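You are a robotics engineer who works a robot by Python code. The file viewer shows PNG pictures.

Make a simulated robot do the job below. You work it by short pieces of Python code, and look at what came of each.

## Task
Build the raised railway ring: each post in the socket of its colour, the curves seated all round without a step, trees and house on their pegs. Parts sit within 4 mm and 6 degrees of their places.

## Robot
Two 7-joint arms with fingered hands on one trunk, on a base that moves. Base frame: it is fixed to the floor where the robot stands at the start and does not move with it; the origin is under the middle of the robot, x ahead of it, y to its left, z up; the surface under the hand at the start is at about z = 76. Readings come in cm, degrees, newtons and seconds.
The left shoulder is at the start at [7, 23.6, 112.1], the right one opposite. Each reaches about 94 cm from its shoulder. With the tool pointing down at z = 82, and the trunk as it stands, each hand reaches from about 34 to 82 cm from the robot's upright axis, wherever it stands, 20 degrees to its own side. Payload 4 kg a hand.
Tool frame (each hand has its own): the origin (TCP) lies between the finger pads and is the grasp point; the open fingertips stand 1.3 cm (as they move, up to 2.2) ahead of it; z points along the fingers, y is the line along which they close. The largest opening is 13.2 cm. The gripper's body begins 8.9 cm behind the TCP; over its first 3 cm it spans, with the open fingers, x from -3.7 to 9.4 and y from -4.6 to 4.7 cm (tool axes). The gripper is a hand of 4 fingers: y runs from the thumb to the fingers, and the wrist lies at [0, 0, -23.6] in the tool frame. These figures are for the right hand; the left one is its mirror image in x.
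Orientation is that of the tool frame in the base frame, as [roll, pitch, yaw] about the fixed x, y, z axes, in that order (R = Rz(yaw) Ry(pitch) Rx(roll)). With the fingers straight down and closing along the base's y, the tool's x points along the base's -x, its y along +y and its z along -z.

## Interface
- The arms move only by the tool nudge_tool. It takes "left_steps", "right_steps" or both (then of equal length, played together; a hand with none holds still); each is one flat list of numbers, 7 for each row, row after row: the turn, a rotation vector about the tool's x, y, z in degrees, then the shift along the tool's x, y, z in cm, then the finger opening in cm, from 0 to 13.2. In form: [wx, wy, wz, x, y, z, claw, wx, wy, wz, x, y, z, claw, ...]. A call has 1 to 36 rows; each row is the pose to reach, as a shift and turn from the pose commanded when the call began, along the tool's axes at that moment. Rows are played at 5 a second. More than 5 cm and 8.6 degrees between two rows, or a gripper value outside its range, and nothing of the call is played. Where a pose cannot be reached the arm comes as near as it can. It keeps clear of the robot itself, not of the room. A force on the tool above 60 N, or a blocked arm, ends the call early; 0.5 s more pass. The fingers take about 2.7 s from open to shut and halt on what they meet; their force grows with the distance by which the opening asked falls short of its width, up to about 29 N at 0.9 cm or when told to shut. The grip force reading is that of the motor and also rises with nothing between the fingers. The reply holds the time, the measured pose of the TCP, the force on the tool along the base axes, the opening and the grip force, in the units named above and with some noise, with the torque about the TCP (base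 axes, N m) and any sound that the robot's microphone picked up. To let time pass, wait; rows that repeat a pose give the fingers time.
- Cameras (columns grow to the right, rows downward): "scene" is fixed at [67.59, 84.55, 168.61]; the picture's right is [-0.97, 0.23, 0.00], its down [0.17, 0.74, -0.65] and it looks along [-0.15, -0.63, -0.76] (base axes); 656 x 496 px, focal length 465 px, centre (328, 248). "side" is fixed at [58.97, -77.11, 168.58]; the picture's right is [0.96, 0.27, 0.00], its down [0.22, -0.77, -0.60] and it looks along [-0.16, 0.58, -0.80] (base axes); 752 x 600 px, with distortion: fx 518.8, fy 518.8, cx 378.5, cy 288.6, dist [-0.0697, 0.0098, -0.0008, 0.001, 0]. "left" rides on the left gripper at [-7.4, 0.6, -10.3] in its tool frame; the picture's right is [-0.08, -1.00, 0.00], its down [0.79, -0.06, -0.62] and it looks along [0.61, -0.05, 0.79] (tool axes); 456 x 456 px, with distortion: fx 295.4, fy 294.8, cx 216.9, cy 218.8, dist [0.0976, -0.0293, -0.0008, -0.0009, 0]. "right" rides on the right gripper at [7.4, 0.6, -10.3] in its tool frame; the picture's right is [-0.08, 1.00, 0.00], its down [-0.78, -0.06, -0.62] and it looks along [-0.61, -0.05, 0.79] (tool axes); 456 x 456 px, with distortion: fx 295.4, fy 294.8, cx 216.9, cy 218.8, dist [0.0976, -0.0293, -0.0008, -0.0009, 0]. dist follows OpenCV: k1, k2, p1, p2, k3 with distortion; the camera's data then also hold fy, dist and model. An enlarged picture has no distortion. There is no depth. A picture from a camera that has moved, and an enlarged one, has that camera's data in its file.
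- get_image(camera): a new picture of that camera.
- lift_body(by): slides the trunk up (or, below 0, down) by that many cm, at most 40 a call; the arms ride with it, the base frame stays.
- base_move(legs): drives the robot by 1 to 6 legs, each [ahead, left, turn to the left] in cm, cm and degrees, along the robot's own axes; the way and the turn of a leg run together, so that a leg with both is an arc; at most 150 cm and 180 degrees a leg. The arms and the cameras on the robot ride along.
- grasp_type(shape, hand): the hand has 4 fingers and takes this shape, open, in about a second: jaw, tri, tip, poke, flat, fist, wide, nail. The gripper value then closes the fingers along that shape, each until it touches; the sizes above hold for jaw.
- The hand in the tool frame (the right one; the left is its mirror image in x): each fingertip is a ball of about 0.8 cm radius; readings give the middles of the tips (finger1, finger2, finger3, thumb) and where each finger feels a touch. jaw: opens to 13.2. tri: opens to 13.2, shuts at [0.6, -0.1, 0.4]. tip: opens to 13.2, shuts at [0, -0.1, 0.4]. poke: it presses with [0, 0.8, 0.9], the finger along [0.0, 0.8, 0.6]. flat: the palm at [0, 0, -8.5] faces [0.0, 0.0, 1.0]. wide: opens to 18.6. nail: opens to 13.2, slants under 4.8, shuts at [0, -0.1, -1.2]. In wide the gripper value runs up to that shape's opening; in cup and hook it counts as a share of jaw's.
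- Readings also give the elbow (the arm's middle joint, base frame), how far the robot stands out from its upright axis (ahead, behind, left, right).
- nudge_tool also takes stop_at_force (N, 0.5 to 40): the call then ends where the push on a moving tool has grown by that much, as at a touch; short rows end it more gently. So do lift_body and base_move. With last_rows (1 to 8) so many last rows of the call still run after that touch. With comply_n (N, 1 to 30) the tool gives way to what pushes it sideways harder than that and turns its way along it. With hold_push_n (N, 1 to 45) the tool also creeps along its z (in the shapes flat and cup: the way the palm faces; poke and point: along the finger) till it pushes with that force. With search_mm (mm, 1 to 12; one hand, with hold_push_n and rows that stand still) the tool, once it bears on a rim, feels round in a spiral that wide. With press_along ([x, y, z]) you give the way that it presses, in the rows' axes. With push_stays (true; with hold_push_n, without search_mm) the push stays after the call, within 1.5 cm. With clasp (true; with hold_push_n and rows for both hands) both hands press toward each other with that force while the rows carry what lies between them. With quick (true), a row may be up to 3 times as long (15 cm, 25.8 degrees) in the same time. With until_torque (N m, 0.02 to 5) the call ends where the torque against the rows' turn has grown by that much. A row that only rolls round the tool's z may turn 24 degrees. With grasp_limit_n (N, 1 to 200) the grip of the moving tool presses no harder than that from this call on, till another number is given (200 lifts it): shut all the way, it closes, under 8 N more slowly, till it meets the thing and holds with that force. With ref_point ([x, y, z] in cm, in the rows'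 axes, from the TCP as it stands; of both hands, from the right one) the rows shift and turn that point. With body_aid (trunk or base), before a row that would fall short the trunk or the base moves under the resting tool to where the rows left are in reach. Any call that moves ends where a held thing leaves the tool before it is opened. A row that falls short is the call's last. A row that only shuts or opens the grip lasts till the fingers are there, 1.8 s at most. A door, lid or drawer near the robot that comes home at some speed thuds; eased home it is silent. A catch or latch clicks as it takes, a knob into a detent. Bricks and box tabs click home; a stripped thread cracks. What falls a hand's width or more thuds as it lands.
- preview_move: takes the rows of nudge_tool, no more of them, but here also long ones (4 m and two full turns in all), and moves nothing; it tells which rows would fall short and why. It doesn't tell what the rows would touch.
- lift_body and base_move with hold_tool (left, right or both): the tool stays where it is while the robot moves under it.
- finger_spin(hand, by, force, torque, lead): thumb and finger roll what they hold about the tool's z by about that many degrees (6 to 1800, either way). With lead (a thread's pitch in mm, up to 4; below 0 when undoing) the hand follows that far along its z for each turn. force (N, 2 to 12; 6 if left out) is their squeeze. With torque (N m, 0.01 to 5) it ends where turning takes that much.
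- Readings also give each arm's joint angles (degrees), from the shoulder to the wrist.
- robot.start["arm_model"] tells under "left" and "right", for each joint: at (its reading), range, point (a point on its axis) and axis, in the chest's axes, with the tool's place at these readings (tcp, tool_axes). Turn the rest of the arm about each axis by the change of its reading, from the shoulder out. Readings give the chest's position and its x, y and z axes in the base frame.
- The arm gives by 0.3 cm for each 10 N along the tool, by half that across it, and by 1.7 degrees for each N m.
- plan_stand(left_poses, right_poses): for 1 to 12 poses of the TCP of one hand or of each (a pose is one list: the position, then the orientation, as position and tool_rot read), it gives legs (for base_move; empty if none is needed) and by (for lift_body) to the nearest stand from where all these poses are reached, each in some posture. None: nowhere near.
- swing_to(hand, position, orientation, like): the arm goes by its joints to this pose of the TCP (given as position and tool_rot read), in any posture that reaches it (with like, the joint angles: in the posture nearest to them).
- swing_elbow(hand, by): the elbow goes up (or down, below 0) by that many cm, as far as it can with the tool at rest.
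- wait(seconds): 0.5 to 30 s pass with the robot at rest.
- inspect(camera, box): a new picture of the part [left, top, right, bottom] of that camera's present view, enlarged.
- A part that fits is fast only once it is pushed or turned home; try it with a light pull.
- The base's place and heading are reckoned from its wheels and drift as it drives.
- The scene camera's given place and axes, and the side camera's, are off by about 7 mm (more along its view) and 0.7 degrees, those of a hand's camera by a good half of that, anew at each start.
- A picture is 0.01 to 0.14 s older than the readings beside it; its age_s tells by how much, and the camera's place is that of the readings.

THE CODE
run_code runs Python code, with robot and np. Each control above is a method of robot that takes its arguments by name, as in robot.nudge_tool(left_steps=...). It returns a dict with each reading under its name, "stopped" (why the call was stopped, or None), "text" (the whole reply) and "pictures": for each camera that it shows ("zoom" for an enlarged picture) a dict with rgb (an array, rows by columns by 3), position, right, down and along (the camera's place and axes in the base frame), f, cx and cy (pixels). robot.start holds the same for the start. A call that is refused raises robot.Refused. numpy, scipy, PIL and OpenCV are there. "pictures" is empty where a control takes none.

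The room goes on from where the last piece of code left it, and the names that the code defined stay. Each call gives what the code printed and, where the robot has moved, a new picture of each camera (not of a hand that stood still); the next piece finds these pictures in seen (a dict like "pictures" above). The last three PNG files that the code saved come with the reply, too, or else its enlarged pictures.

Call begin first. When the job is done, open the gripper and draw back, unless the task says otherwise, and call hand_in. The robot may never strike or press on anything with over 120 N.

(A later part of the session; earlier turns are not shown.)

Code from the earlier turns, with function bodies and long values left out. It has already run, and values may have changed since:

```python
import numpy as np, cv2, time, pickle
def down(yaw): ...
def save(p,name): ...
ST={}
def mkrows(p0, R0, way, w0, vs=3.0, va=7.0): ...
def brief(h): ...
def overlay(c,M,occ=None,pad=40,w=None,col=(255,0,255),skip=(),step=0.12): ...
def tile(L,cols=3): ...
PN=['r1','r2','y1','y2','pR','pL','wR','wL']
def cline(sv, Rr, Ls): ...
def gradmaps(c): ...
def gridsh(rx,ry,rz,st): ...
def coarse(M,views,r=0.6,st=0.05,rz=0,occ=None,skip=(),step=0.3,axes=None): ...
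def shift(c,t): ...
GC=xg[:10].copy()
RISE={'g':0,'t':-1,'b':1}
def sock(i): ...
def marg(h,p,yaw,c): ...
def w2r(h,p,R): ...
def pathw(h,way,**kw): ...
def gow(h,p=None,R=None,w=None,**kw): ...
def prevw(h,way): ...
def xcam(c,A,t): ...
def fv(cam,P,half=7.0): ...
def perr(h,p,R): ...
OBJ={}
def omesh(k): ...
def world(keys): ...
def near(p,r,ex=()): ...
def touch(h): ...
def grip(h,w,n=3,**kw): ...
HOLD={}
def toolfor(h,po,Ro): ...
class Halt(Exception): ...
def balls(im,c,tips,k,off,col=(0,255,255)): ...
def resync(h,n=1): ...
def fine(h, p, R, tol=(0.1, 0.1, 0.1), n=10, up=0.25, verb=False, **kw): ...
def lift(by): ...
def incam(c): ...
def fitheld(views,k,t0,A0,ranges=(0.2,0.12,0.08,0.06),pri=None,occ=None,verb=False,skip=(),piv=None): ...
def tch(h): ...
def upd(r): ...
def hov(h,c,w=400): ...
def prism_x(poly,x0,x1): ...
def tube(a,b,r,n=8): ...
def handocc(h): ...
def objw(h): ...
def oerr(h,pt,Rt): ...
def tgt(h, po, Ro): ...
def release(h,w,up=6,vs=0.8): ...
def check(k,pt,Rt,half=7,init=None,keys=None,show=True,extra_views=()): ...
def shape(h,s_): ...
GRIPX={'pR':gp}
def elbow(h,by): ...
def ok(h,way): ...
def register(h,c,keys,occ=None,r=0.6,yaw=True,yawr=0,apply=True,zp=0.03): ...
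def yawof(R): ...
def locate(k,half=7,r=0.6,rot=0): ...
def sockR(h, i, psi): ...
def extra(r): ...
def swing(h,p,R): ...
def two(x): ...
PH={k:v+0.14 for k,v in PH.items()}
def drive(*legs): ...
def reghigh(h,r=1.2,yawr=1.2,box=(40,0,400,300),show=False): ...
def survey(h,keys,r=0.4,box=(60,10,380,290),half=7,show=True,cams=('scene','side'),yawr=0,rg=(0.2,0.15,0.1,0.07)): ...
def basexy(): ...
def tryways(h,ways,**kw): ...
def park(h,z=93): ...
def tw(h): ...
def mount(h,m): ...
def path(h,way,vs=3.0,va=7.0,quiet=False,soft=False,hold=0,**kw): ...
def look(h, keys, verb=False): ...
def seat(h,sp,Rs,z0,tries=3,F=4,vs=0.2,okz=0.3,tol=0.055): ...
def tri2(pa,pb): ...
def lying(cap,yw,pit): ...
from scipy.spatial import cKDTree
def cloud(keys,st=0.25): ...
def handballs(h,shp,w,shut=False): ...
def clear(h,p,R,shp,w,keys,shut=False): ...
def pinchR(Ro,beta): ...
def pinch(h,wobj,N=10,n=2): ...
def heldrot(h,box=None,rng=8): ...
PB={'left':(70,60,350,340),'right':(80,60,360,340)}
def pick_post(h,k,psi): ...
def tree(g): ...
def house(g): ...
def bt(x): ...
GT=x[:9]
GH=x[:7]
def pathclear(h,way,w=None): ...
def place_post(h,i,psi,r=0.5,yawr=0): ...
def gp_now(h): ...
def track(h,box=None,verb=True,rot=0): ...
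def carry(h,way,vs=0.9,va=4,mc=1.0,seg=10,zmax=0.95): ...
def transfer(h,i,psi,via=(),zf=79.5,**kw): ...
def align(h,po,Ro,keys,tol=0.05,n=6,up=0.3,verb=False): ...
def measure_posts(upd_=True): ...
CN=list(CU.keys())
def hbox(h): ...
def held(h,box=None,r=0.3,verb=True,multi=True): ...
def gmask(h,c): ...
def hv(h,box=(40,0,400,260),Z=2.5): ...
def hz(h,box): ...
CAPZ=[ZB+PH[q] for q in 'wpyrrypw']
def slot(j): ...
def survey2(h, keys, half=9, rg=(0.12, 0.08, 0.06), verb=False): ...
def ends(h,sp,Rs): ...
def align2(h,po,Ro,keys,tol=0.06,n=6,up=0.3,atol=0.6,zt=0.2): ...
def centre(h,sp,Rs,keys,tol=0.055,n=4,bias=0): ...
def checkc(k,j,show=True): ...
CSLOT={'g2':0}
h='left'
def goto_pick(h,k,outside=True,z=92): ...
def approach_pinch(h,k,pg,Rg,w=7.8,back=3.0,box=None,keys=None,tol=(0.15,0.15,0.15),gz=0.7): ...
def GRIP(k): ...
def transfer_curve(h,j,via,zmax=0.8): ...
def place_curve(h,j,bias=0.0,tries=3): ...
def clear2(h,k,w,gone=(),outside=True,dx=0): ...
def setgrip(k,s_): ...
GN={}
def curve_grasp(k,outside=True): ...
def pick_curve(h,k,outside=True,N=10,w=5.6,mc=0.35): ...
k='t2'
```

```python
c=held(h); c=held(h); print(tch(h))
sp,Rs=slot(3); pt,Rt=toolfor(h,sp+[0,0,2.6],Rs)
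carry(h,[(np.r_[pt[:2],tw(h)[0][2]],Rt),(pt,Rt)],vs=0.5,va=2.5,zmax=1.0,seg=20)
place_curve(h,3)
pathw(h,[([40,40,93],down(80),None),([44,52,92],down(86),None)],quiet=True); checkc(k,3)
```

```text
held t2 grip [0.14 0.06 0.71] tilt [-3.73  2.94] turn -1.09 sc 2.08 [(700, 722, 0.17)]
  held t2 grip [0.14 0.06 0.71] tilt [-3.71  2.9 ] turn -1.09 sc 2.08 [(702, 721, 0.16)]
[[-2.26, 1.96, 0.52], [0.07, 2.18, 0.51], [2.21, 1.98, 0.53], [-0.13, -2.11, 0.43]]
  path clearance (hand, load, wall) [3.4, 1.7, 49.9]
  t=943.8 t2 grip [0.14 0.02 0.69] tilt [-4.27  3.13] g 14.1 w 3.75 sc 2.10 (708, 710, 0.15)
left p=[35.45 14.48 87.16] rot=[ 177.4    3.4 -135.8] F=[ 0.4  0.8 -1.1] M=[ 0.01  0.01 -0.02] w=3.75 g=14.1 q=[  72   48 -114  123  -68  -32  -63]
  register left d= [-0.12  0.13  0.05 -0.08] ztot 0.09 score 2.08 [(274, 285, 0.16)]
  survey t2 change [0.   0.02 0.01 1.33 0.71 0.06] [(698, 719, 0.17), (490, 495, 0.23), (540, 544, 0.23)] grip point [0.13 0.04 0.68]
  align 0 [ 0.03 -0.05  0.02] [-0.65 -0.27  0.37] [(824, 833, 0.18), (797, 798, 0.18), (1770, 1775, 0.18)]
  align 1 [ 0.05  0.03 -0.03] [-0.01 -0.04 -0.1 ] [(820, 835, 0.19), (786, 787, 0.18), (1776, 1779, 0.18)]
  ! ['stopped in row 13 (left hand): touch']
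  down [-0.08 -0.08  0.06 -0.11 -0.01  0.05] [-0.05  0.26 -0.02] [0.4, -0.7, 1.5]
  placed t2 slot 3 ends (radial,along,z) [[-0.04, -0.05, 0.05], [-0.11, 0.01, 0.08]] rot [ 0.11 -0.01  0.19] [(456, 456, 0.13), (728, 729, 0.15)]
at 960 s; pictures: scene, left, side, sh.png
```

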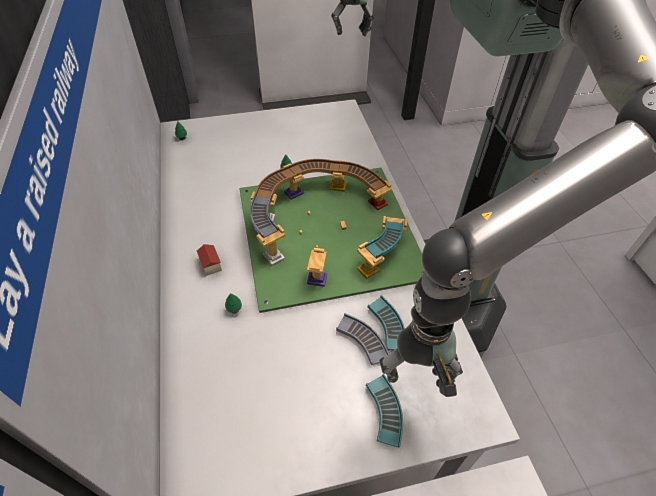

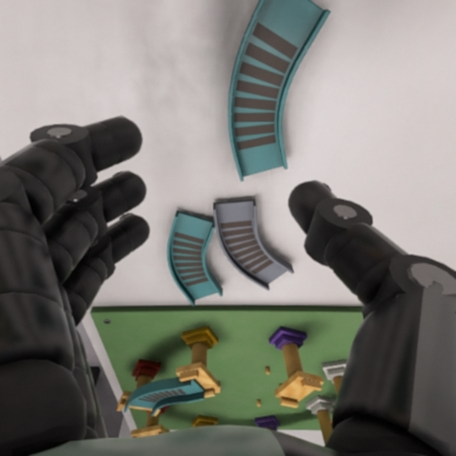

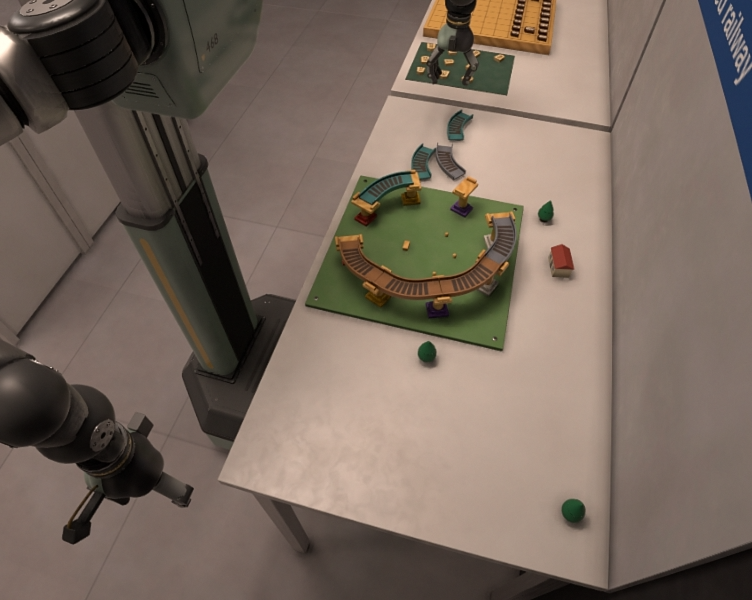

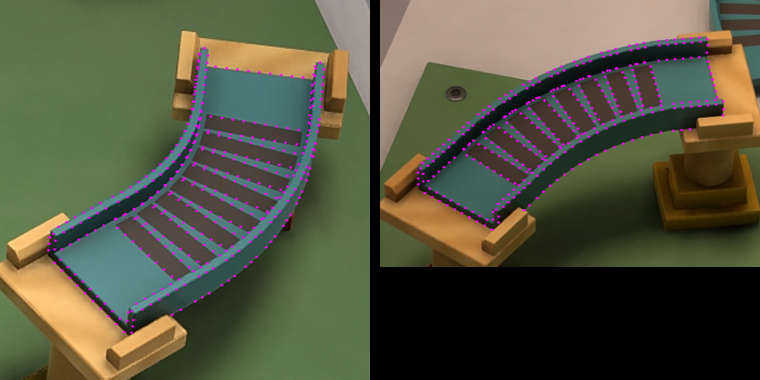

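```python
def transfer_curve(h,j,via,zmax=0.95):
    k=HOLD[h][0]; sp,Rs=slot(j); assert round(CAPZ[j%8]-CAPZ[j-1])==RISE[k[0]]
    p,R=tw(h); pt,Rt=toolfor(h,sp+[0,0,3.0],Rs)
    way=[(p+[0,0,2.8],R)]+[(np.r_[v[:3]],down(v[3])) for v in via]
    way+=[(np.r_[pt[:2],max(pt[2],way[-1][0][2])],Rt),(pt,Rt)]
    ok(h,way+[toolfor(h,sp,Rs)]); carry(h,way,zmax=zmax,vs=0.6,va=3,seg=24); held(h)
k='t3'; goto_pick(h,k,z=88); pick_curve(h,k,N=10,w=6.0)
transfer_curve(h,1,[(62,46,81.8,60),(63,32,82,-10),(63,29,89.5,-20)])
place_curve(h,1)
pathw(h,[([52,30,94],down(20),None),([38,36,92],down(95),None)],quiet=True); checkc(k,1)
```

```text
path clearance [7.6, 99.0, 37.8]
  clearance (7.86, 0.33, 37.9)
  register left d= [-0.35  0.06  0.06  0.14] ztot 0.13 score 2.12 [(449, 481, 0.12)]
  held t3 grip [-0.07  0.14  0.43] tilt [-5.99  3.91] turn 0.25 sc 2.22 [(754, 764, 0.13)]
  held t3 grip [-0.01  0.02  0.47] tilt [-5.96  3.68] turn 0.22 sc 2.24 [(754, 762, 0.14)]
  touch [[-2.18, 2.09, 0.52], [0.03, 2.25, 0.49], [2.24, 2.08, 0.54], [0.0, -2.21, 0.39]] 3.79 [-0.6, 0.1, 0.1]
  held t3 grip [-0.01  0.04  0.45] tilt [-6.63  3.89] turn -0.03 sc 2.21 [(714, 722, 0.15)]
  touch [[-2.14, 1.93, 0.47], [0.04, 2.19, 0.49], [2.27, 1.99, 0.5], [-0.05, -2.24, 0.44]] 3.83
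  path clearance (hand, load, wall) [4.0, 1.7, 19.7]
  t=980.0 t3 grip [-0.    0.02  0.45] tilt [-5.89  3.45] g 9.5 w 3.84 sc 2.15 (707, 719, 0.17)
  t=985.8 t3 grip [-0.01  0.03  0.45] tilt [-5.96  3.2 ] g 10.1 w 3.84 sc 2.16 (695, 715, 0.15)
  t=991.7 t3 grip [-0.02  0.03  0.44] tilt [-5.83  3.36] g 10.3 w 3.84 sc 2.10 (698, 716, 0.17)
  t=997.8 t3 grip [-0.    0.02  1.2 ] tilt [-5.29  1.47] g 10.4 w 3.86 sc 2.00 (685, 730, 0.23)
Traceback (most recent call last):
  File "code90", line 9, in <module>
    transfer_curve(h,1,[(62,46,81.8,60),(63,32,82,-10),(63,29,89.5,-20)])
    ~~~~~~~~~~~~~~^^^^^^^^^^^^^^^^^^^^^^^^^^^^^^^^^^^^^^^^^^^^^^^^^^^^^^^
  File "code90", line 7, in transfer_curve
    ok(h,way+[toolfor(h,sp,Rs)]); carry(h,way,zmax=zmax,vs=0.6,va=3,seg=24); held(h)
                                  ~~~~~^^^^^^^^^^^^^^^^^^^^^^^^^^^^^^^^^^^^
  File "code72", line 19, in carry
    if gp_now(h)[2]>zmax: save(hov(h,c,300),'sh.png'); raise Halt('slipped in the fingers')
                                                       ^^^^^^^^^^^^^^^^^^^^^^^^^^^^^^^^^^^^
Halt: slipped in the fingers
at 998 s; pictures: scene, left, side, sh.png
```

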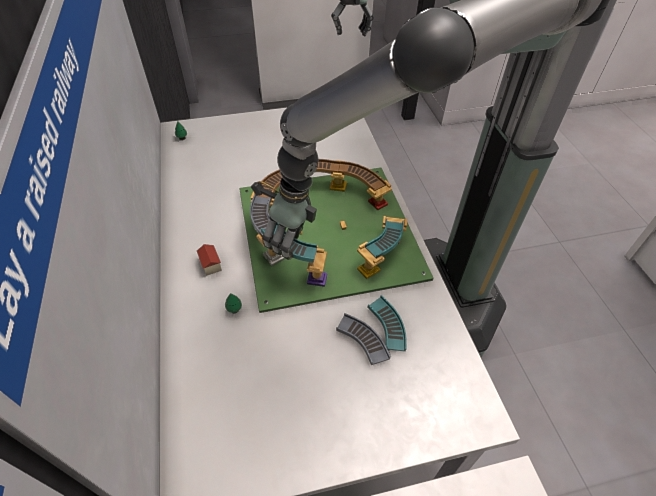

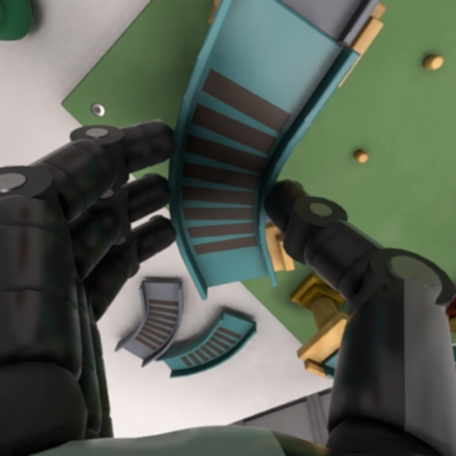

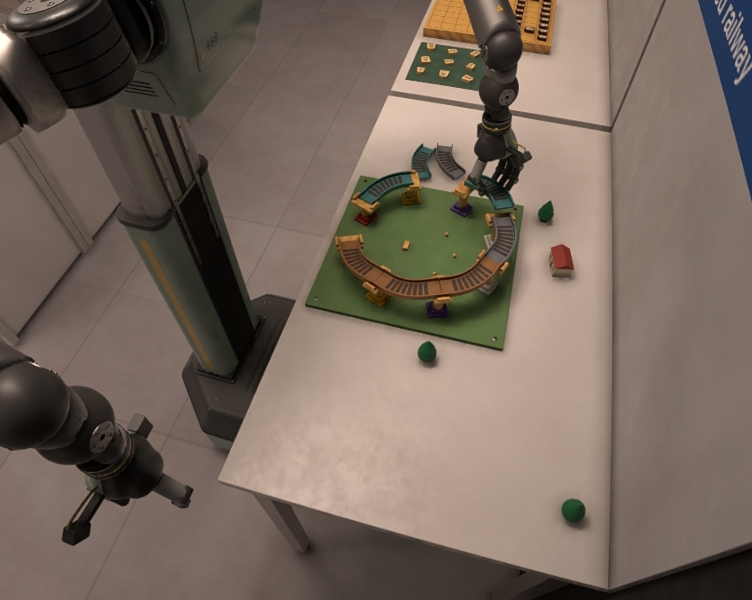

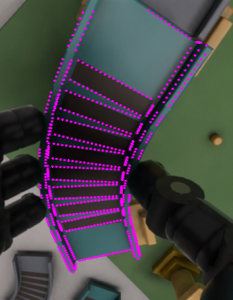

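```python
c=held(h); print(tch(h),ST['left_width'])
sp,Rs=slot(1); keys=['board']+near(sp,22,[k])
survey(h,keys,box=(40,0,400,330),half=9,show=False); print(oerr(h,sp,Rs))
gow(h,*toolfor(h,sp+[0,0,1.6],Rs),vs=0.3,va=1,stop_at_force=3,quiet=True)
survey2(h,keys,verb=True); print(oerr(h,sp,Rs),gp_now(h))
align2(h,sp+[0,0,1.45],Rs,keys,n=3,tol=0.07,up=0.2)
p,R=tw(h); e,a=oerr(h,sp,Rs); gow(h,p-[0,0,e[2]+0.3],None,vs=0.15,stop_at_force=2.5,soft=True,quiet=True)
survey2(h,keys); E=ends(h,sp,Rs); print('  down',E.ravel(),oerr(h,sp,Rs)[1],ST[h+'_force'],gp_now(h)); save(tile(survey2.ims(330)),'sh.png')
```

```text
held t3 grip [-0.05  0.01  1.06] tilt [-4.    2.62] turn 0.95 sc 2.16 [(715, 729, 0.16)]
[[-2.18, 1.91, 0.59], [-0.07, 2.19, 0.51], [2.24, 2.04, 0.51], [-0.04, -2.25, 0.42]] 3.86
  register left d= [ 0.04 -0.14 -0.13 -0.12] ztot -0.00 score 2.05 [(374, 389, 0.16)]
  survey t3 change [ 0.03 -0.03  0.01  0.37 -0.31 -0.03] [(676, 726, 0.13), (306, 307, 0.2), (541, 552, 0.18)] grip point [-0.09  0.01  1.05]
(array([ 0.44, -0.  ,  2.55]), array([-2.74, -1.7 ,  0.  ]))
  survey2 [ 0.   -0.02 -0.01  0.02  0.01 -0.02 -0.03 -0.12 -0.13] [(956, 979, 0.17), (1107, 1110, 0.17), (1403, 1412, 0.17)]
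(array([-0.01,  0.02,  1.61]), array([ 0.01, -0.07,  0.07])) [-0.07  0.02  1.03]
  align 0 [ 0.03  0.   -0.01] [ 0.02 -0.08  0.1 ] [(969, 992, 0.18), (1096, 1100, 0.16), (1400, 1410, 0.17)]
  ! ['stopped in row 12 (left hand): touch']
  down [0.01 0.07 0.05 0.03 0.05 0.06] [0.01 0.22 0.09] [-0.2, -0.2, -0.1] [-0.06  0.04  1.03]
at 1006 s; pictures: scene, left, side, sh.png
```

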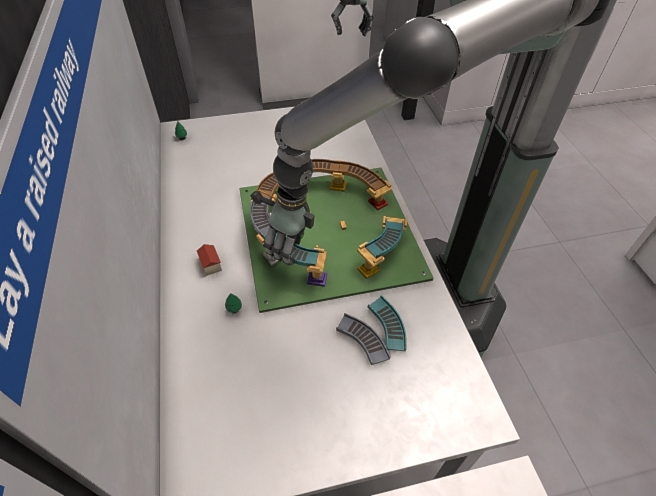

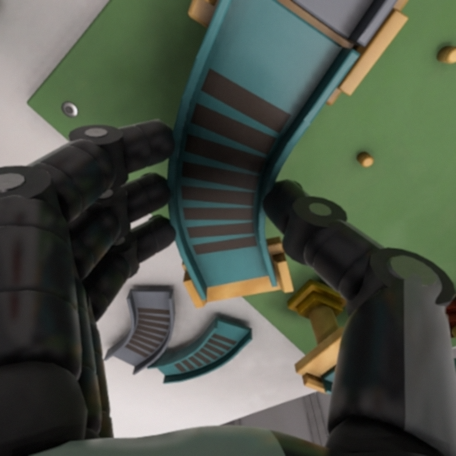

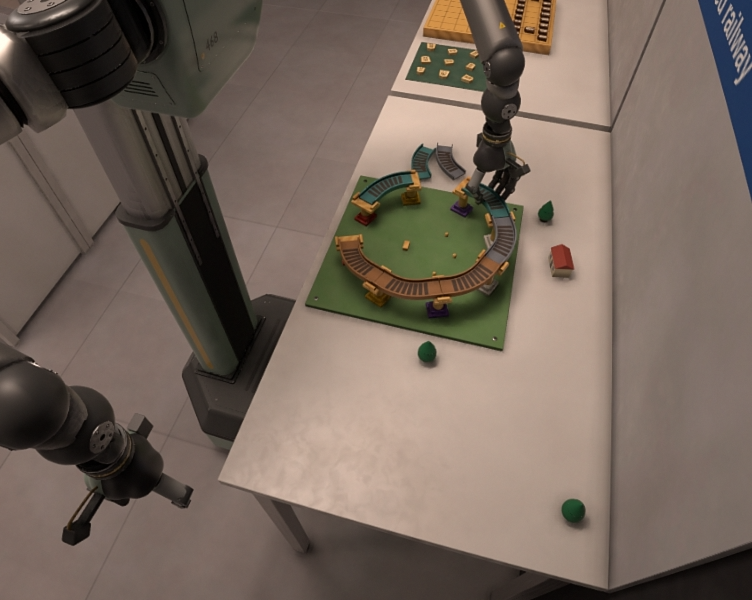

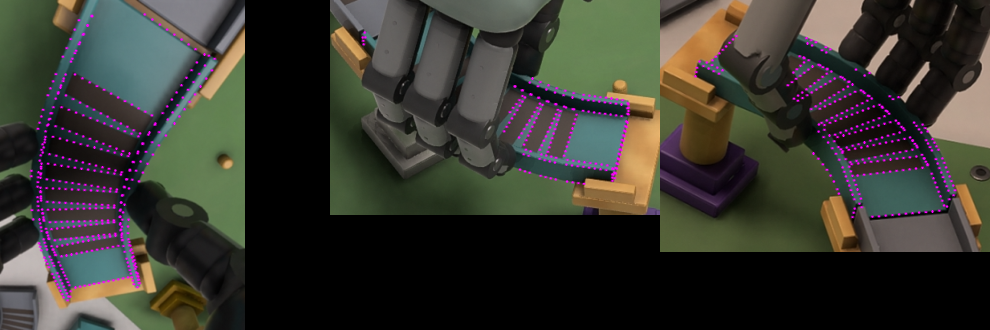

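```python
release(h,6.2,up=8); CSLOT[k]=1
pathw(h,[([52,30,94],down(20),None),([36,45,92],down(95),None)],quiet=True); checkc(k,1)
for q in('t1','g1'): locate(q,half=9,r=0.3)
T1=cKDTree(cloud(['t1'],0.15)[:,:2]); po,Ro=OBJ['g1']
for s_ in np.arange(-2,5.1,1):
    q,u,_=cline(s_,GC[0],GC[1]); w_=po+Ro@(q+u*2.2); print(s_,w_[:2],(Ro@u)[:2],round(T1.query(w_[:2])[0],2))
```

```text
placed t3 slot 1 ends (radial,along,z) [[0.01, 0.06, 0.03], [0.01, 0.05, 0.06]] rot [0.13 0.04 0.16] [(751, 751, 0.14), (703, 703, 0.15)]
  locate t1 [-0.01  0.01  0.01] [(387, 388, 0.19), (481, 504, 0.16)]
  locate g1 [0.   0.   0.01] [(496, 496, 0.18), (492, 492, 0.17)]
-2.0 [43.94 36.49] [-0.95 -0.31] 1.34
-1.0 [44.37 35.36] [-0.92 -0.4 ] 2.02
0.0 [44.9  34.29] [-0.88 -0.48] 2.65
1.0 [45.53 33.26] [-0.83 -0.56] 3.2
2.0 [46.25 32.3 ] [-0.77 -0.64] 3.65
3.0 [47.05 31.41] [-0.71 -0.7 ] 3.98
4.0 [47.94 30.59] [-0.64 -0.77] 4.39
5.0 [48.76 29.93] [-0.62 -0.78] 4.81
at 1015 s; pictures: scene, left, side, sh.png
```

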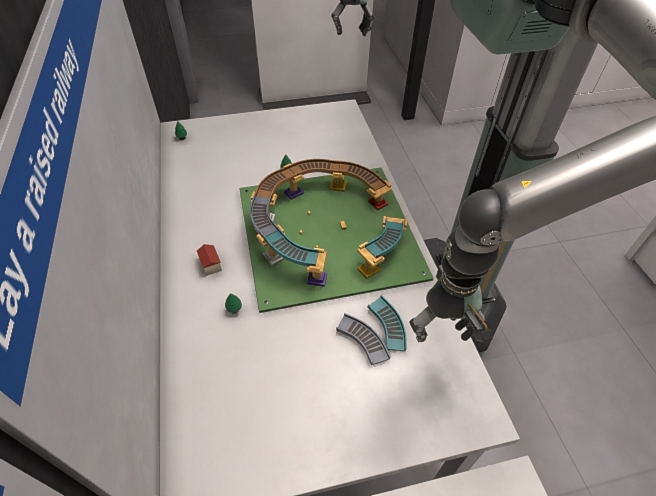

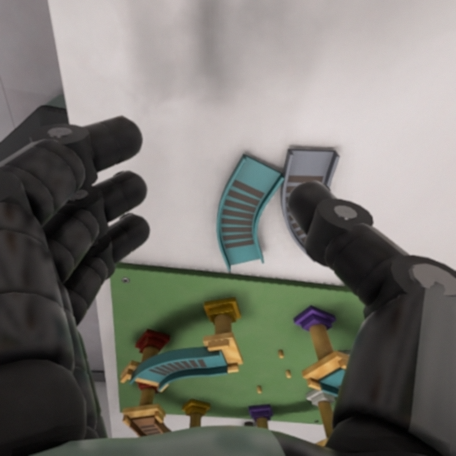

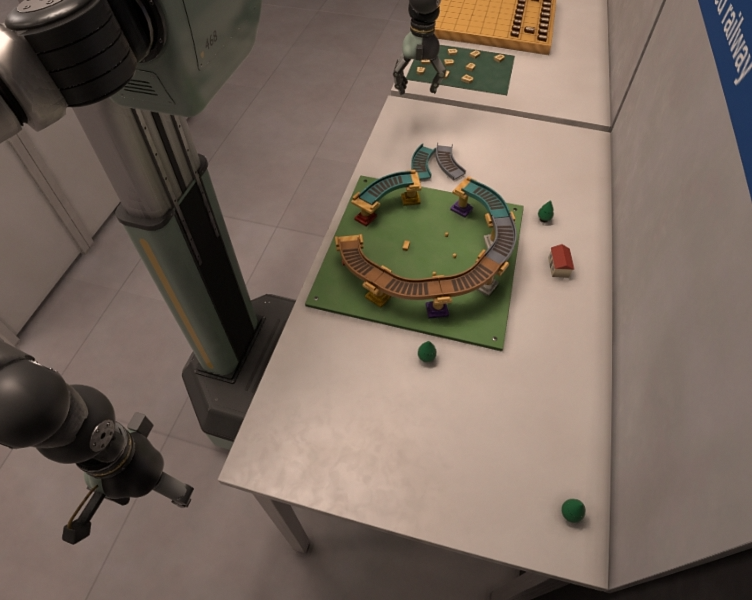

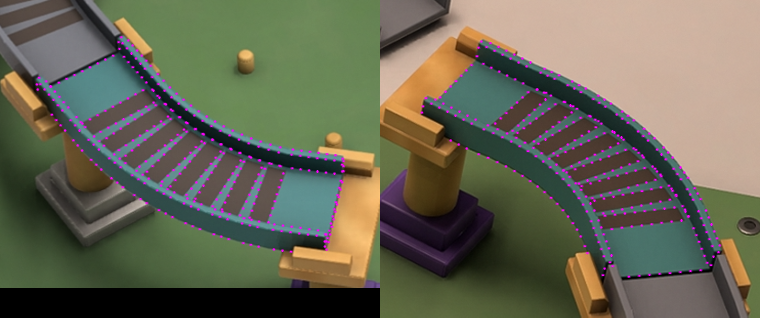

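```python
R=down(90); pth=np.array([43.9,33.2,77.95])+R[:,1]*7.57
gow(h,pth+[0,0,6],R,13.2); grip(h,13.2); c=hv(h,(40,0,400,330)); c=register(h,c,['board','t1','g1','y2','t2']); print(ST['left_fingertips'])
gow(h,pth+[0,0,2],R,vs=0.8,quiet=True); gow(h,pth,R,vs=0.25,stop_at_force=3)
gow(h,pth+[-3.6,0,0],R,vs=0.25,stop_at_force=4)
gow(h,pth+[-3.0,0,0],R,vs=0.3,quiet=True); gow(h,pth+[-3.0,0,3],R,vs=0.6,quiet=True); gow(h,[33,48,92],R,6.0,quiet=True)
OBJ['t1']=(OBJ['t1'][0]+[-2.9,0,0],OBJ['t1'][1]); locate('t1',half=9,r=1.0,rot=8); locate('g1',half=9,r=0.4)
print([(q,clear2(h,q,5.6)) for q in('t1','g1')])
F=[fv(n,[42,34,77],10) for n in('scene','side')]; save(tile([overlay(v,world(['t1','g1']),w=380,step=0.4) for v in F]),'sh.png')
```

```text
left p=[36.46 33.08 83.75] rot=[-179.8    0.1  -90.2] F=[-0.7 -0.5  0.9] M=[0.   0.   0.02] w=13.17 g=0.2 q=[  74   74 -122  109  -44  -18  -62]
  register left d= [ 0.1  -0.11 -0.03  0.13] ztot -0.03 score 1.93 [(1248, 1400, 0.18)]
[[-2.35, 7.44, 0.52], [-0.06, 7.37, 0.59], [2.24, 7.38, 0.63], [0.02, -7.63, 0.18]]
left p=[36.45 33.17 77.96] rot=[-179.8    0.1  -90.3] F=[ 0.1  0.6 -0.2] M=[ 0.04 -0.01  0.03] w=13.17 g=0.1 q=[  66   68 -123  100  -35  -17  -64]
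left p=[32.85 33.29 78.08] rot=[-179.8    0.1  -90.2] F=[ 0.6  0.2 -0.7] M=[ 0.03  0.03 -0.02] w=13.17 g=0.0 q=[  62   72 -121  104  -34  -20  -66]
  locate t1 [-0.13 -0.08 -2.45] [(498, 498, 0.15), (470, 503, 0.16)]
  locate g1 [-0.  0.  0.] [(496, 496, 0.18), (492, 492, 0.17)]
[('t1', [9.84, 1.66]), ('g1', [0.92, 8.74])]
at 1030 s; pictures: scene, left, side, sh.png
```

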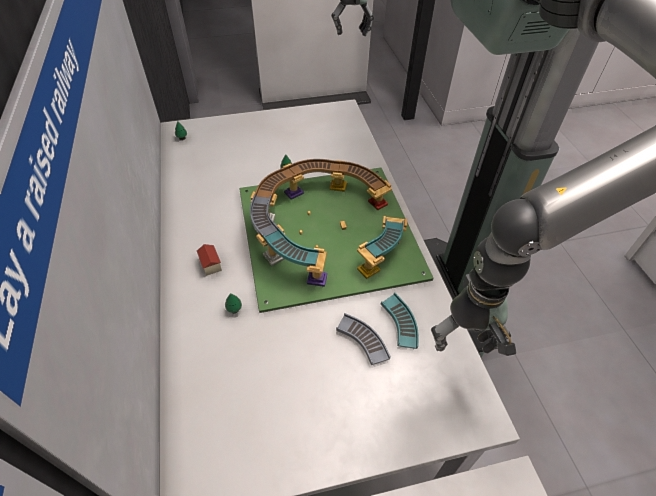

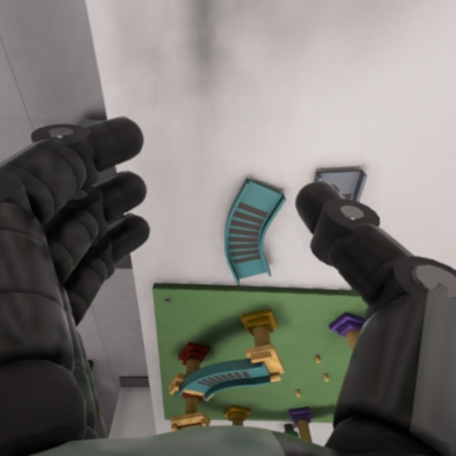

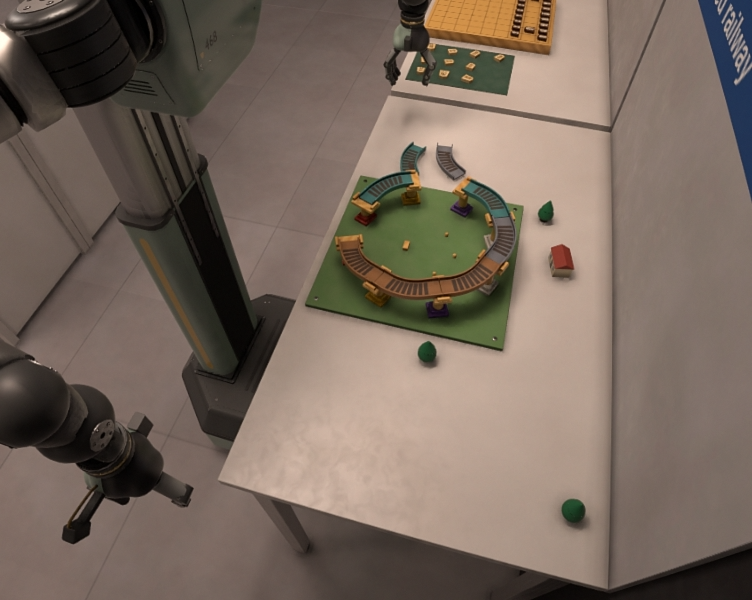

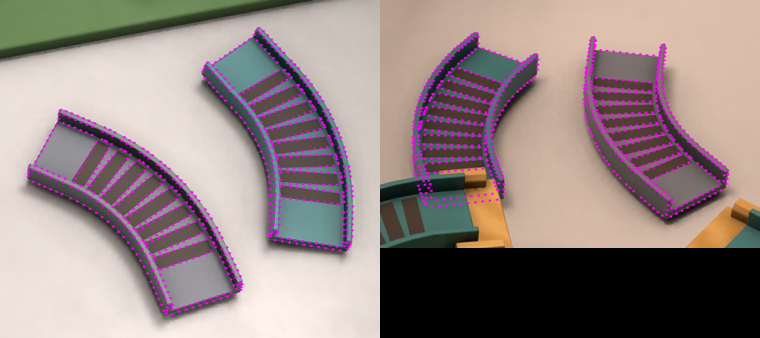

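```python
def GRIP(k):
    if k in GRIPX: return GRIPX[k]
    if k in PN: return np.array([0,0,PH[k[0]]-0.25])
    if k in CN: return np.array([0,0,0.62])
def carry(h,way,vs=0.9,va=4,mc=1.0,seg=10,zmax=0.95):
    cl=pathclear(h,way); print('  path clearance (hand, load, wall)',[float(v) for v in cl])
    if min(cl)<mc: raise Halt('path too tight')
    ok(h,way); p0,R0=tw(h); rows=mkrows(p0,R0,[(a,b,None) for a,b in way],0,vs,va); z0=gp_now(h)[2]
    for i in range(0,len(rows),seg):
        pathw(h,[(a,b,None) for a,b,_ in rows[i:i+seg]],vs=vs*1.4,va=va*1.4,quiet=True); c=track(h,verb=False)
        if gp_now(h)[2]>z0+0.2:
            print('  slip at row',i,gp_now(h)); c=held(h); z0=gp_now(h)[2]
            if z0>zmax: save(hov(h,c,300),'sh.png'); raise Halt('slipped in the fingers')
    print(brief(h),'grip',gp_now(h))
def transfer_curve(h,j,via,zmax=0.95,zh=3.0):
    k=HOLD[h][0]; sp,Rs=slot(j); assert round(CAPZ[j%8]-CAPZ[j-1])==RISE[k[0]]
    p,R=tw(h); pt,Rt=toolfor(h,sp+[0,0,zh],Rs)
    way=[(p+[0,0,2.8],R)]+[(np.r_[v[:3]],down(v[3])) for v in via]
    way+=[(np.r_[pt[:2],max(pt[2],way[-1][0][2])],Rt),(pt,Rt)]
    ok(h,way+[toolfor(h,sp,Rs)]); carry(h,way,zmax=zmax,vs=1.0,va=5,seg=12); held(h)
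def place_curve(h,j,bias=0.0,rb=0.0,tries=4,tol=0.05):
    k=HOLD[h][0]; sp,Rs=slot(j); keys=['board']+near(sp,22,[k])
    survey(h,keys,box=(40,0,400,330),half=9,show=False)
    if register.sc<1.6: raise Halt('poor registration')
    for t in range(tries):
        align2(h,sp+Rs[:,1]*bias+Rs[:,0]*rb+[0,0,1.55],Rs,keys,tol=tol,up=0.25)
        p,R=tw(h); e,a=oerr(h,sp,Rs); gow(h,p-[0,0,e[2]+0.3],None,vs=0.15,stop_at_force=2.5,soft=True,quiet=True)
        survey2(h,keys); E=ends(h,sp,Rs); print('  down',E.ravel(),oerr(h,sp,Rs)[1],ST[h+'_force'])
        if E[:,2].max()<0.2: break
        save(tile(survey2.ims(400)),'sh.png')
        gow(h,tw(h)[0]+[0,0,1.8-E[:,2].min()],None,vs=0.3,quiet=True); held(h); survey2(h,keys)
    else: raise Halt('not seated')
    release(h,6.2,up=max(8,93-sp[2])); CSLOT[k]=j
k='t1'; goto_pick(h,k,z=88); pick_curve(h,k,N=10,w=5.8)
transfer_curve(h,2,[(38,33,81.8,85),(44,31,83,20),(47,29,88,5)],zh=3.2)
place_curve(h,2,rb=0.04)
pathw(h,[([44,36,94],down(60),None),([38,48,92],down(110),None)],quiet=True); checkc(k,2)
```

```text
path clearance [7.5, 99.0, 47.2]
  clearance (1.56, 0.29, 47.4)
  register left d= [ 0.07  0.21  0.01 -0.09] ztot -0.01 score 2.12 [(878, 927, 0.13)]
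  held t1 grip [-0.17 -0.17  0.53] tilt [-6.02  3.6 ] turn 0.24 sc 2.16 [(744, 755, 0.17)]
  touch [[-2.12, 1.89, 0.54], [0.04, 2.18, 0.4], [2.25, 2.0, 0.49], [0.02, -2.16, 0.38]] 3.87 [-0.3, 0.3, -0.5]
  held t1 grip [-0.17  0.09  0.52] tilt [-6.03  4.39] turn 1.04 sc 2.14 [(706, 714, 0.18)]
  touch [[-2.22, 2.03, 0.46], [0.02, 2.24, 0.53], [2.29, 2.01, 0.55], [0.07, -2.17, 0.45]] 3.8
  path clearance (hand, load, wall) [3.7, 1.8, 35.8]
left p=[47.46 19.34 88.46] rot=[ 175.6    6.1 -178.2] F=[ 0.7 -0.6 -0.8] M=[ 0.01 -0.02 -0.03] w=3.80 g=9.8 q=[  82   50 -119  110  -58  -24 -121] grip [-0.17  0.07  0.52]
  held t1 grip [-0.15  0.06  0.55] tilt [-6.64  4.02] turn 0.99 sc 2.15 [(705, 718, 0.19)]
  register left d= [-0.13 -0.12  0.09  0.03] ztot 0.08 score 2.17 [(879, 894, 0.2)]
  survey t1 change [-0.   -0.01  0.01  1.31 -0.11  0.16] [(703, 721, 0.16), (289, 292, 0.18), (567, 574, 0.16)] grip point [-0.15  0.05  0.54]
  align 0 [-0.03 -0.08  0.07] [-0.21 -0.1   0.08] [(1177, 1193, 0.2), (1605, 1614, 0.21), (1966, 1979, 0.17)]
  align 1 [ 0.04 -0.01 -0.01] [-0.22 -0.18  0.1 ] [(1174, 1191, 0.19), (1599, 1614, 0.21), (1958, 1974, 0.17)]
  ! ['stopped in row 12 (left hand): touch']
  down [ 0.06 -0.11  0.05 -0.06 -0.11  0.06] [0.06 0.23 0.1 ] [-0.5, -0.1, 0.8]
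  placed t1 slot 2 ends (radial,along,z) [[0.07, -0.09, 0.04], [-0.02, -0.11, 0.07]] rot [ 0.11  0.07 -0.01] [(706, 706, 0.15), (693, 694, 0.17)]
at 1069 s; pictures: scene, left, side, sh.png
```

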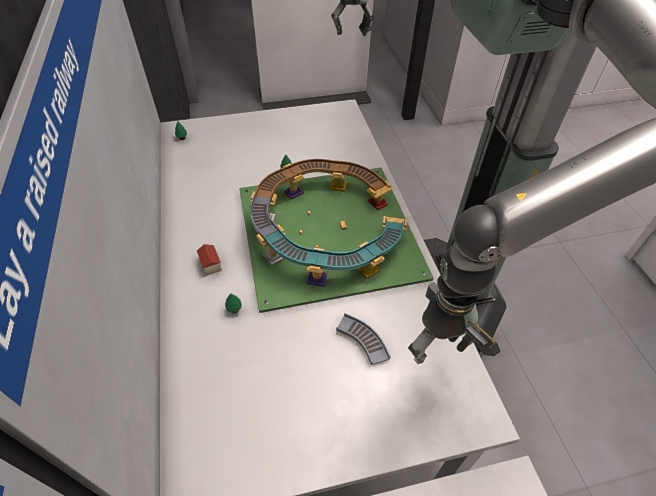

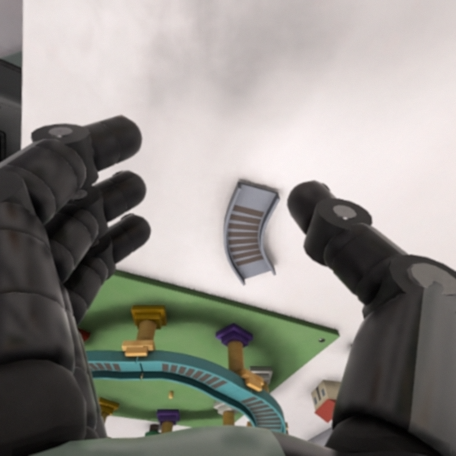

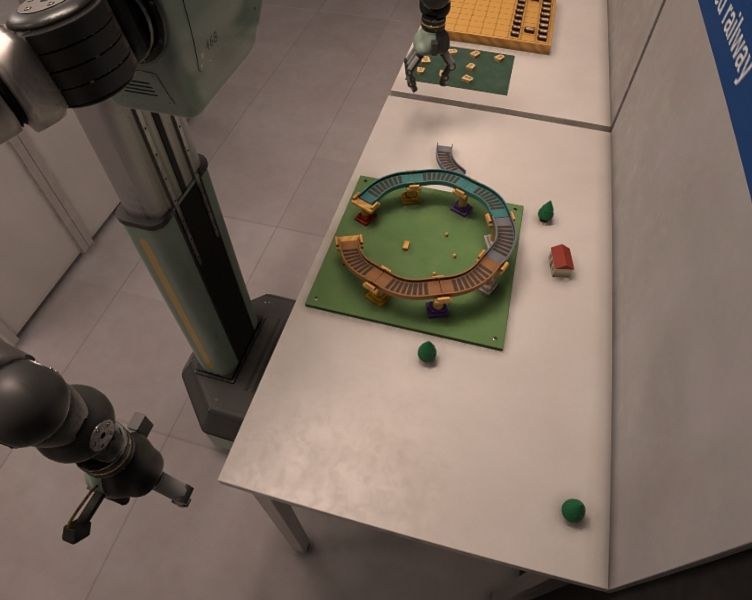

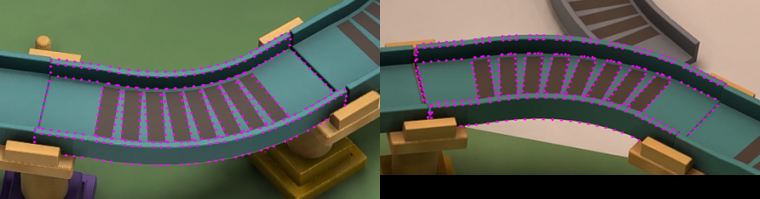

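```python
import inspect as _i
print(GT,GH,PB,GRIPX)
print({k:(np.round(v[0],2).tolist()) for k,v in OBJ.items()})
r=robot.get_image(camera='scene')
from PIL import Image
Image.fromarray(r['pictures']['scene']['rgb']).save('s.png')
```

```text
[1.03 1.3  1.96 2.15 1.37 1.51 3.78 6.67 0.07] [4.   5.84 3.3  4.48 6.3  3.24 4.69] {'left': (70, 60, 350, 340), 'right': (80, 60, 360, 340)} {}
{'r1': [32.14, 8.4, 77.16], 'r2': [32.26, -4.59, 77.14], 'y1': [41.57, -13.69, 77.14], 'y2': [41.27, 17.76, 77.15], 'pR': [54.67, -13.62, 77.14], 'pL': [54.27, 17.91, 77.15], 'wR': [63.68, -4.21, 77.15], 'wL': [63.59, 8.78, 77.14], 'g1': [46.82, 35.35, 76.49], 't1': [47.84, 19.63, 84.19], 't2': [35.49, 14.29, 83.2], 'b3': [60.46, -10.07, 85.2], 't3': [60.14, 14.66, 85.18], 'b2': [35.65, -10.43, 83.19], 'b1': [48.09, -15.29, 84.18], 'g2': [65.47, 2.28, 85.68], 'T1': [85.51, -47.92, 75.95], 'T2': [54.9, -24.72, 75.95], 'T3': [74.71, 21.54, 75.95], 'H': [79.38, 6.9, 75.95]}
at 1069 s; pictures: s.png
```

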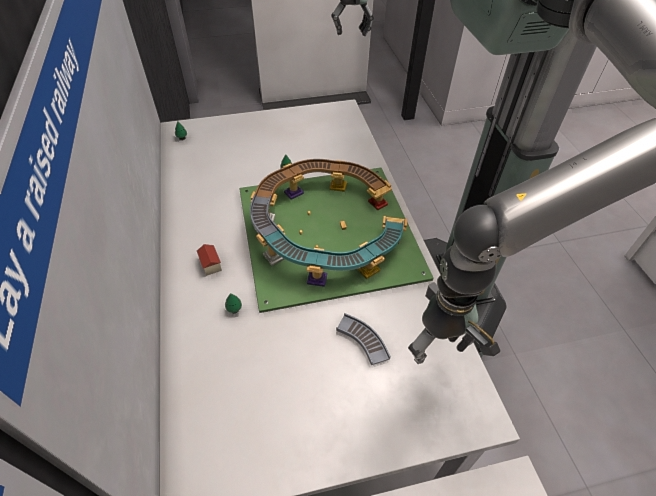

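```python
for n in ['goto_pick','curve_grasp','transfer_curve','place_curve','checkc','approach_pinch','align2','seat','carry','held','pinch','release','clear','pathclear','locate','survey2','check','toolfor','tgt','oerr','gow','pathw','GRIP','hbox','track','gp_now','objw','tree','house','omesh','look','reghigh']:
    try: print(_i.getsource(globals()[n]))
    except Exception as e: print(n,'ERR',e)
Image.new('RGB',(8,8)).save('z.png')
```

```text
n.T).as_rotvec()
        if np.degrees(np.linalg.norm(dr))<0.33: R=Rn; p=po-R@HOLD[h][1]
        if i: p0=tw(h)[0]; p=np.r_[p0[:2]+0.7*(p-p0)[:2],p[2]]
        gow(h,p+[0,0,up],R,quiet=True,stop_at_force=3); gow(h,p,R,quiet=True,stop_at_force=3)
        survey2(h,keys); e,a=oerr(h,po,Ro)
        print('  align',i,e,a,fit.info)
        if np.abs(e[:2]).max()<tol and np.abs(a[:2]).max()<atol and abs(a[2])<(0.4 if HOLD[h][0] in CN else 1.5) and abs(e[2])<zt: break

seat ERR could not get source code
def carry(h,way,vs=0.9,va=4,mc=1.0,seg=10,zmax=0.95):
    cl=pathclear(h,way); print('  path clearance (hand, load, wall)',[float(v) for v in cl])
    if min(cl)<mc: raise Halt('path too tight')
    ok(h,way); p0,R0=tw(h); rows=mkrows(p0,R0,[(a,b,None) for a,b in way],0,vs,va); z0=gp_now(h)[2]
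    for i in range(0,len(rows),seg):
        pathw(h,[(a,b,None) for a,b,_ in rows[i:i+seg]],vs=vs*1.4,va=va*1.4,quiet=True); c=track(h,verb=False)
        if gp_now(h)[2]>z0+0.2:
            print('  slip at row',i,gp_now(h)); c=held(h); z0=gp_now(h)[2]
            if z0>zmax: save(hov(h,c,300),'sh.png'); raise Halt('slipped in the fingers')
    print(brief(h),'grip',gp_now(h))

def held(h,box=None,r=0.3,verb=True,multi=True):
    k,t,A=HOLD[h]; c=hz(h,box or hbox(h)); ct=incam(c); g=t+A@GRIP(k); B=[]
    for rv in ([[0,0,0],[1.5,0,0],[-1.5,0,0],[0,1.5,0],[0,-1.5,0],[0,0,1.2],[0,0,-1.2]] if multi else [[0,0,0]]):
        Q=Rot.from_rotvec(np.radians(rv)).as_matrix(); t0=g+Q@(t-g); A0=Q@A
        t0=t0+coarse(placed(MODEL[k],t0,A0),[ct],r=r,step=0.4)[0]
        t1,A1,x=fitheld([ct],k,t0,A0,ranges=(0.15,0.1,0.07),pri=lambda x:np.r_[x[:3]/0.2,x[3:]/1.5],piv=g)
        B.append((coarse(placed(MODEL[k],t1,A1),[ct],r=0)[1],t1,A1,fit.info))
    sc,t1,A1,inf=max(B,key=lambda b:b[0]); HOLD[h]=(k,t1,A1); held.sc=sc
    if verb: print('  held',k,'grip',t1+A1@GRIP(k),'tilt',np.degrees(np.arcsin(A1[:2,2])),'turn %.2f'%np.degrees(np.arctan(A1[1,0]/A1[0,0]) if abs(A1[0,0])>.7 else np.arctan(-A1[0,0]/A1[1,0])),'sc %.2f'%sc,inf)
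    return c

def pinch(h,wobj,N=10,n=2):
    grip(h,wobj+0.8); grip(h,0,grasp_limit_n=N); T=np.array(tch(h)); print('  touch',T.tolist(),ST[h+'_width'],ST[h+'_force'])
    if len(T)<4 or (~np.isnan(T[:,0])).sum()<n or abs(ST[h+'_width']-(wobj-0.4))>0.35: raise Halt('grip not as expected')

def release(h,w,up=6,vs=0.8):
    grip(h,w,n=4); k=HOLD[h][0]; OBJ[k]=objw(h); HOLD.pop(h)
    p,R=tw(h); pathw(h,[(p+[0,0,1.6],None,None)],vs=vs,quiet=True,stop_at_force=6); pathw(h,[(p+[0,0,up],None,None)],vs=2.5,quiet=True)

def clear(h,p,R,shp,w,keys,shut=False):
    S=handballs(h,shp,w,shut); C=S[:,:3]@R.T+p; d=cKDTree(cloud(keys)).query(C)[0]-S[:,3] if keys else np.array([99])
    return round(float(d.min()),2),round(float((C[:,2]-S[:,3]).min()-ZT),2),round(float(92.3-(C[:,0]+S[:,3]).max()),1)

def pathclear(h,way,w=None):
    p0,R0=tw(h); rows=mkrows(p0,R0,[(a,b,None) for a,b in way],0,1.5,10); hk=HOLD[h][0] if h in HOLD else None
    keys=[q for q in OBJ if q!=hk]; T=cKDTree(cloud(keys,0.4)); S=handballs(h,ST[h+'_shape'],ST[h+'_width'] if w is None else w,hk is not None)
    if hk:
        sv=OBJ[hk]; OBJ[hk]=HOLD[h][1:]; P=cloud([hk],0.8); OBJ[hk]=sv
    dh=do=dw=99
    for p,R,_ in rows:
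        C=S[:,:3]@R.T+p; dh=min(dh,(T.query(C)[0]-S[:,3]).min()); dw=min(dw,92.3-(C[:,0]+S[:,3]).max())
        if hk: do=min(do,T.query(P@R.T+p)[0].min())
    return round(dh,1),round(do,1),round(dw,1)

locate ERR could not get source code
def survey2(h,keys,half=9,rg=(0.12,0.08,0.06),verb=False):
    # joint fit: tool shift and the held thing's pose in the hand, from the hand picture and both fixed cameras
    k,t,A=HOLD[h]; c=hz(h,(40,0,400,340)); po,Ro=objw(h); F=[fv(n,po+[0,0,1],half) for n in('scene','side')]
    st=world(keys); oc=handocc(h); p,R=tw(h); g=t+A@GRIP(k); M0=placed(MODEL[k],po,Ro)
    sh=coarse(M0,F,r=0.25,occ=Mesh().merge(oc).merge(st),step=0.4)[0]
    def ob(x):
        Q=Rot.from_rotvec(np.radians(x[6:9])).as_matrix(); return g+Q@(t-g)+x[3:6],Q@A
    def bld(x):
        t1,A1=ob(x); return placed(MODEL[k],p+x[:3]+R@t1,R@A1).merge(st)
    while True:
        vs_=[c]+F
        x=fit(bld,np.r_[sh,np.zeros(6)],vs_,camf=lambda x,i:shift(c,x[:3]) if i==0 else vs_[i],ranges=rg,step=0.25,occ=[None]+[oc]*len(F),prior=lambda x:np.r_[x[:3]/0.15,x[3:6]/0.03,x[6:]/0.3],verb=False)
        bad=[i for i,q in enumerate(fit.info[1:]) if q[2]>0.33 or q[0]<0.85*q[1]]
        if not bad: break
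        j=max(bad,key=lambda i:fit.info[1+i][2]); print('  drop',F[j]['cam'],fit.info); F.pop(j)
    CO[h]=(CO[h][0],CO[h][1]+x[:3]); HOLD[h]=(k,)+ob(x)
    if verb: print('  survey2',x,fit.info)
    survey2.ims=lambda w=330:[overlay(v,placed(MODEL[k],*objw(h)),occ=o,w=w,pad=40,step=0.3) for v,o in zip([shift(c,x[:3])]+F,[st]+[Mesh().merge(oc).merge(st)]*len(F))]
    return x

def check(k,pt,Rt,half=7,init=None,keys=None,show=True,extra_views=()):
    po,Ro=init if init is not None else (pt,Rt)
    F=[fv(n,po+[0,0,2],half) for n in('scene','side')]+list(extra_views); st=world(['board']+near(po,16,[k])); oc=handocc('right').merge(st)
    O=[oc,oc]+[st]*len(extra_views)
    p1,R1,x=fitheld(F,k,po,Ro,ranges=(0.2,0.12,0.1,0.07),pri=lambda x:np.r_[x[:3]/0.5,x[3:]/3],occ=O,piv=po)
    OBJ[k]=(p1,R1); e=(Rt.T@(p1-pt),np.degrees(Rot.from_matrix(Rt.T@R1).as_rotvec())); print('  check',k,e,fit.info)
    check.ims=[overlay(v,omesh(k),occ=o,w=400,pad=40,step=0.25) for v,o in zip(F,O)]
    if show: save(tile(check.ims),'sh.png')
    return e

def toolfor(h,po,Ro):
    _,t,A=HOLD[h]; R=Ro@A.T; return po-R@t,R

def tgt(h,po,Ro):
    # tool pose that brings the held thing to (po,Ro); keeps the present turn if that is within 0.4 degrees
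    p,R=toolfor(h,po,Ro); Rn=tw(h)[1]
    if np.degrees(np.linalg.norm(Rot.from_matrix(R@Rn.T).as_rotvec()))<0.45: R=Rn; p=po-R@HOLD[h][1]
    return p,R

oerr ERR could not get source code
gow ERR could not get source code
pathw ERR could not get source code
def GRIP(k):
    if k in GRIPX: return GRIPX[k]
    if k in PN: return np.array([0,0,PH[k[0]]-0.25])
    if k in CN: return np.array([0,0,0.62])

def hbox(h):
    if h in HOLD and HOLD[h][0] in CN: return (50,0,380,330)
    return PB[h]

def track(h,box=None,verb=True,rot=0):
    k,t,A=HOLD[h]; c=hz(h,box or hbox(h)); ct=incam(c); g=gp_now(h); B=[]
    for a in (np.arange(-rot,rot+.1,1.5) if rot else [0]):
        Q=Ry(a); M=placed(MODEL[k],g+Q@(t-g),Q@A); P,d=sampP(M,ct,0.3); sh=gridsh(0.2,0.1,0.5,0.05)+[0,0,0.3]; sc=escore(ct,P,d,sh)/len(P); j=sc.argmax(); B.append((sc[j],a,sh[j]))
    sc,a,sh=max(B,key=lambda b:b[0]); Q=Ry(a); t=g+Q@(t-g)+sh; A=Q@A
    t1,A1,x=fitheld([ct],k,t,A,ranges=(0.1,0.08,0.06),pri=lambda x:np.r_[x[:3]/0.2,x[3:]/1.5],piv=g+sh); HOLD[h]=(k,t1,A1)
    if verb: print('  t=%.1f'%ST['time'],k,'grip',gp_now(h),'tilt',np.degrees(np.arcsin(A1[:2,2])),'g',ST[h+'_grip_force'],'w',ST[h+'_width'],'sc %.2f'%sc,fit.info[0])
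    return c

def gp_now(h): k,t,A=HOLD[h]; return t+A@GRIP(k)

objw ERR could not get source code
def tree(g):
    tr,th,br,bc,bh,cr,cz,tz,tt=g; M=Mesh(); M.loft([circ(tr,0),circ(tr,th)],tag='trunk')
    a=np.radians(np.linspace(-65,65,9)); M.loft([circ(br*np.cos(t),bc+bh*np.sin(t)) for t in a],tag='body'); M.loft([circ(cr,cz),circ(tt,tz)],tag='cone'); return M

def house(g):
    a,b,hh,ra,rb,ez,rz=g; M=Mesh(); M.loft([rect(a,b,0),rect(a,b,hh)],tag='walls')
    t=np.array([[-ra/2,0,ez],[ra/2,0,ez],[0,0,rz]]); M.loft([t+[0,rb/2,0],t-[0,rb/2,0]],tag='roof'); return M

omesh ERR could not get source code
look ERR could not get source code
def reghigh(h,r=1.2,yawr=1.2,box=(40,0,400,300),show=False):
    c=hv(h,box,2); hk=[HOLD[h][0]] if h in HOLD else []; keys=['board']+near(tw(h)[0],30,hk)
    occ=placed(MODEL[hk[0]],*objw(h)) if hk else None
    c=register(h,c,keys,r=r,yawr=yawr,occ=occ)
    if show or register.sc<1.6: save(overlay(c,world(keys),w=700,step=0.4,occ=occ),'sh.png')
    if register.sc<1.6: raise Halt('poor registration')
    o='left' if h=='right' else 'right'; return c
at 1069 s; pictures: z.png
```

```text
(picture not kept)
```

```python
h='left';k='g1'
print(curve_grasp(k,True), slot(4))
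goto_pick(h,k,z=88)
print(brief(h))
```

```text
(array([46.77, 35.32, 77.57]), array([[ 0.48, -0.88,  0.  ],
       [-0.88, -0.48,  0.  ],
       [ 0.  , -0.  , -1.  ]])) (array([30.43,  1.89, 82.64]), array([[-1.  ,  0.01,  0.  ],
       [-0.01, -1.  ,  0.  ],
       [ 0.  ,  0.  ,  1.  ]]))
  path clearance [7.6, 99.0, 38.3]
left p=[46.93 35.37 86.58] rot=[-180.     0.2  -61.3] F=[0.  0.6 1.7] M=[-0.04  0.   -0.02] w=6.08 g=0.0 q=[  76   66 -114   93  -54   -7  -35]
at 1071 s; pictures: scene, left, side
```

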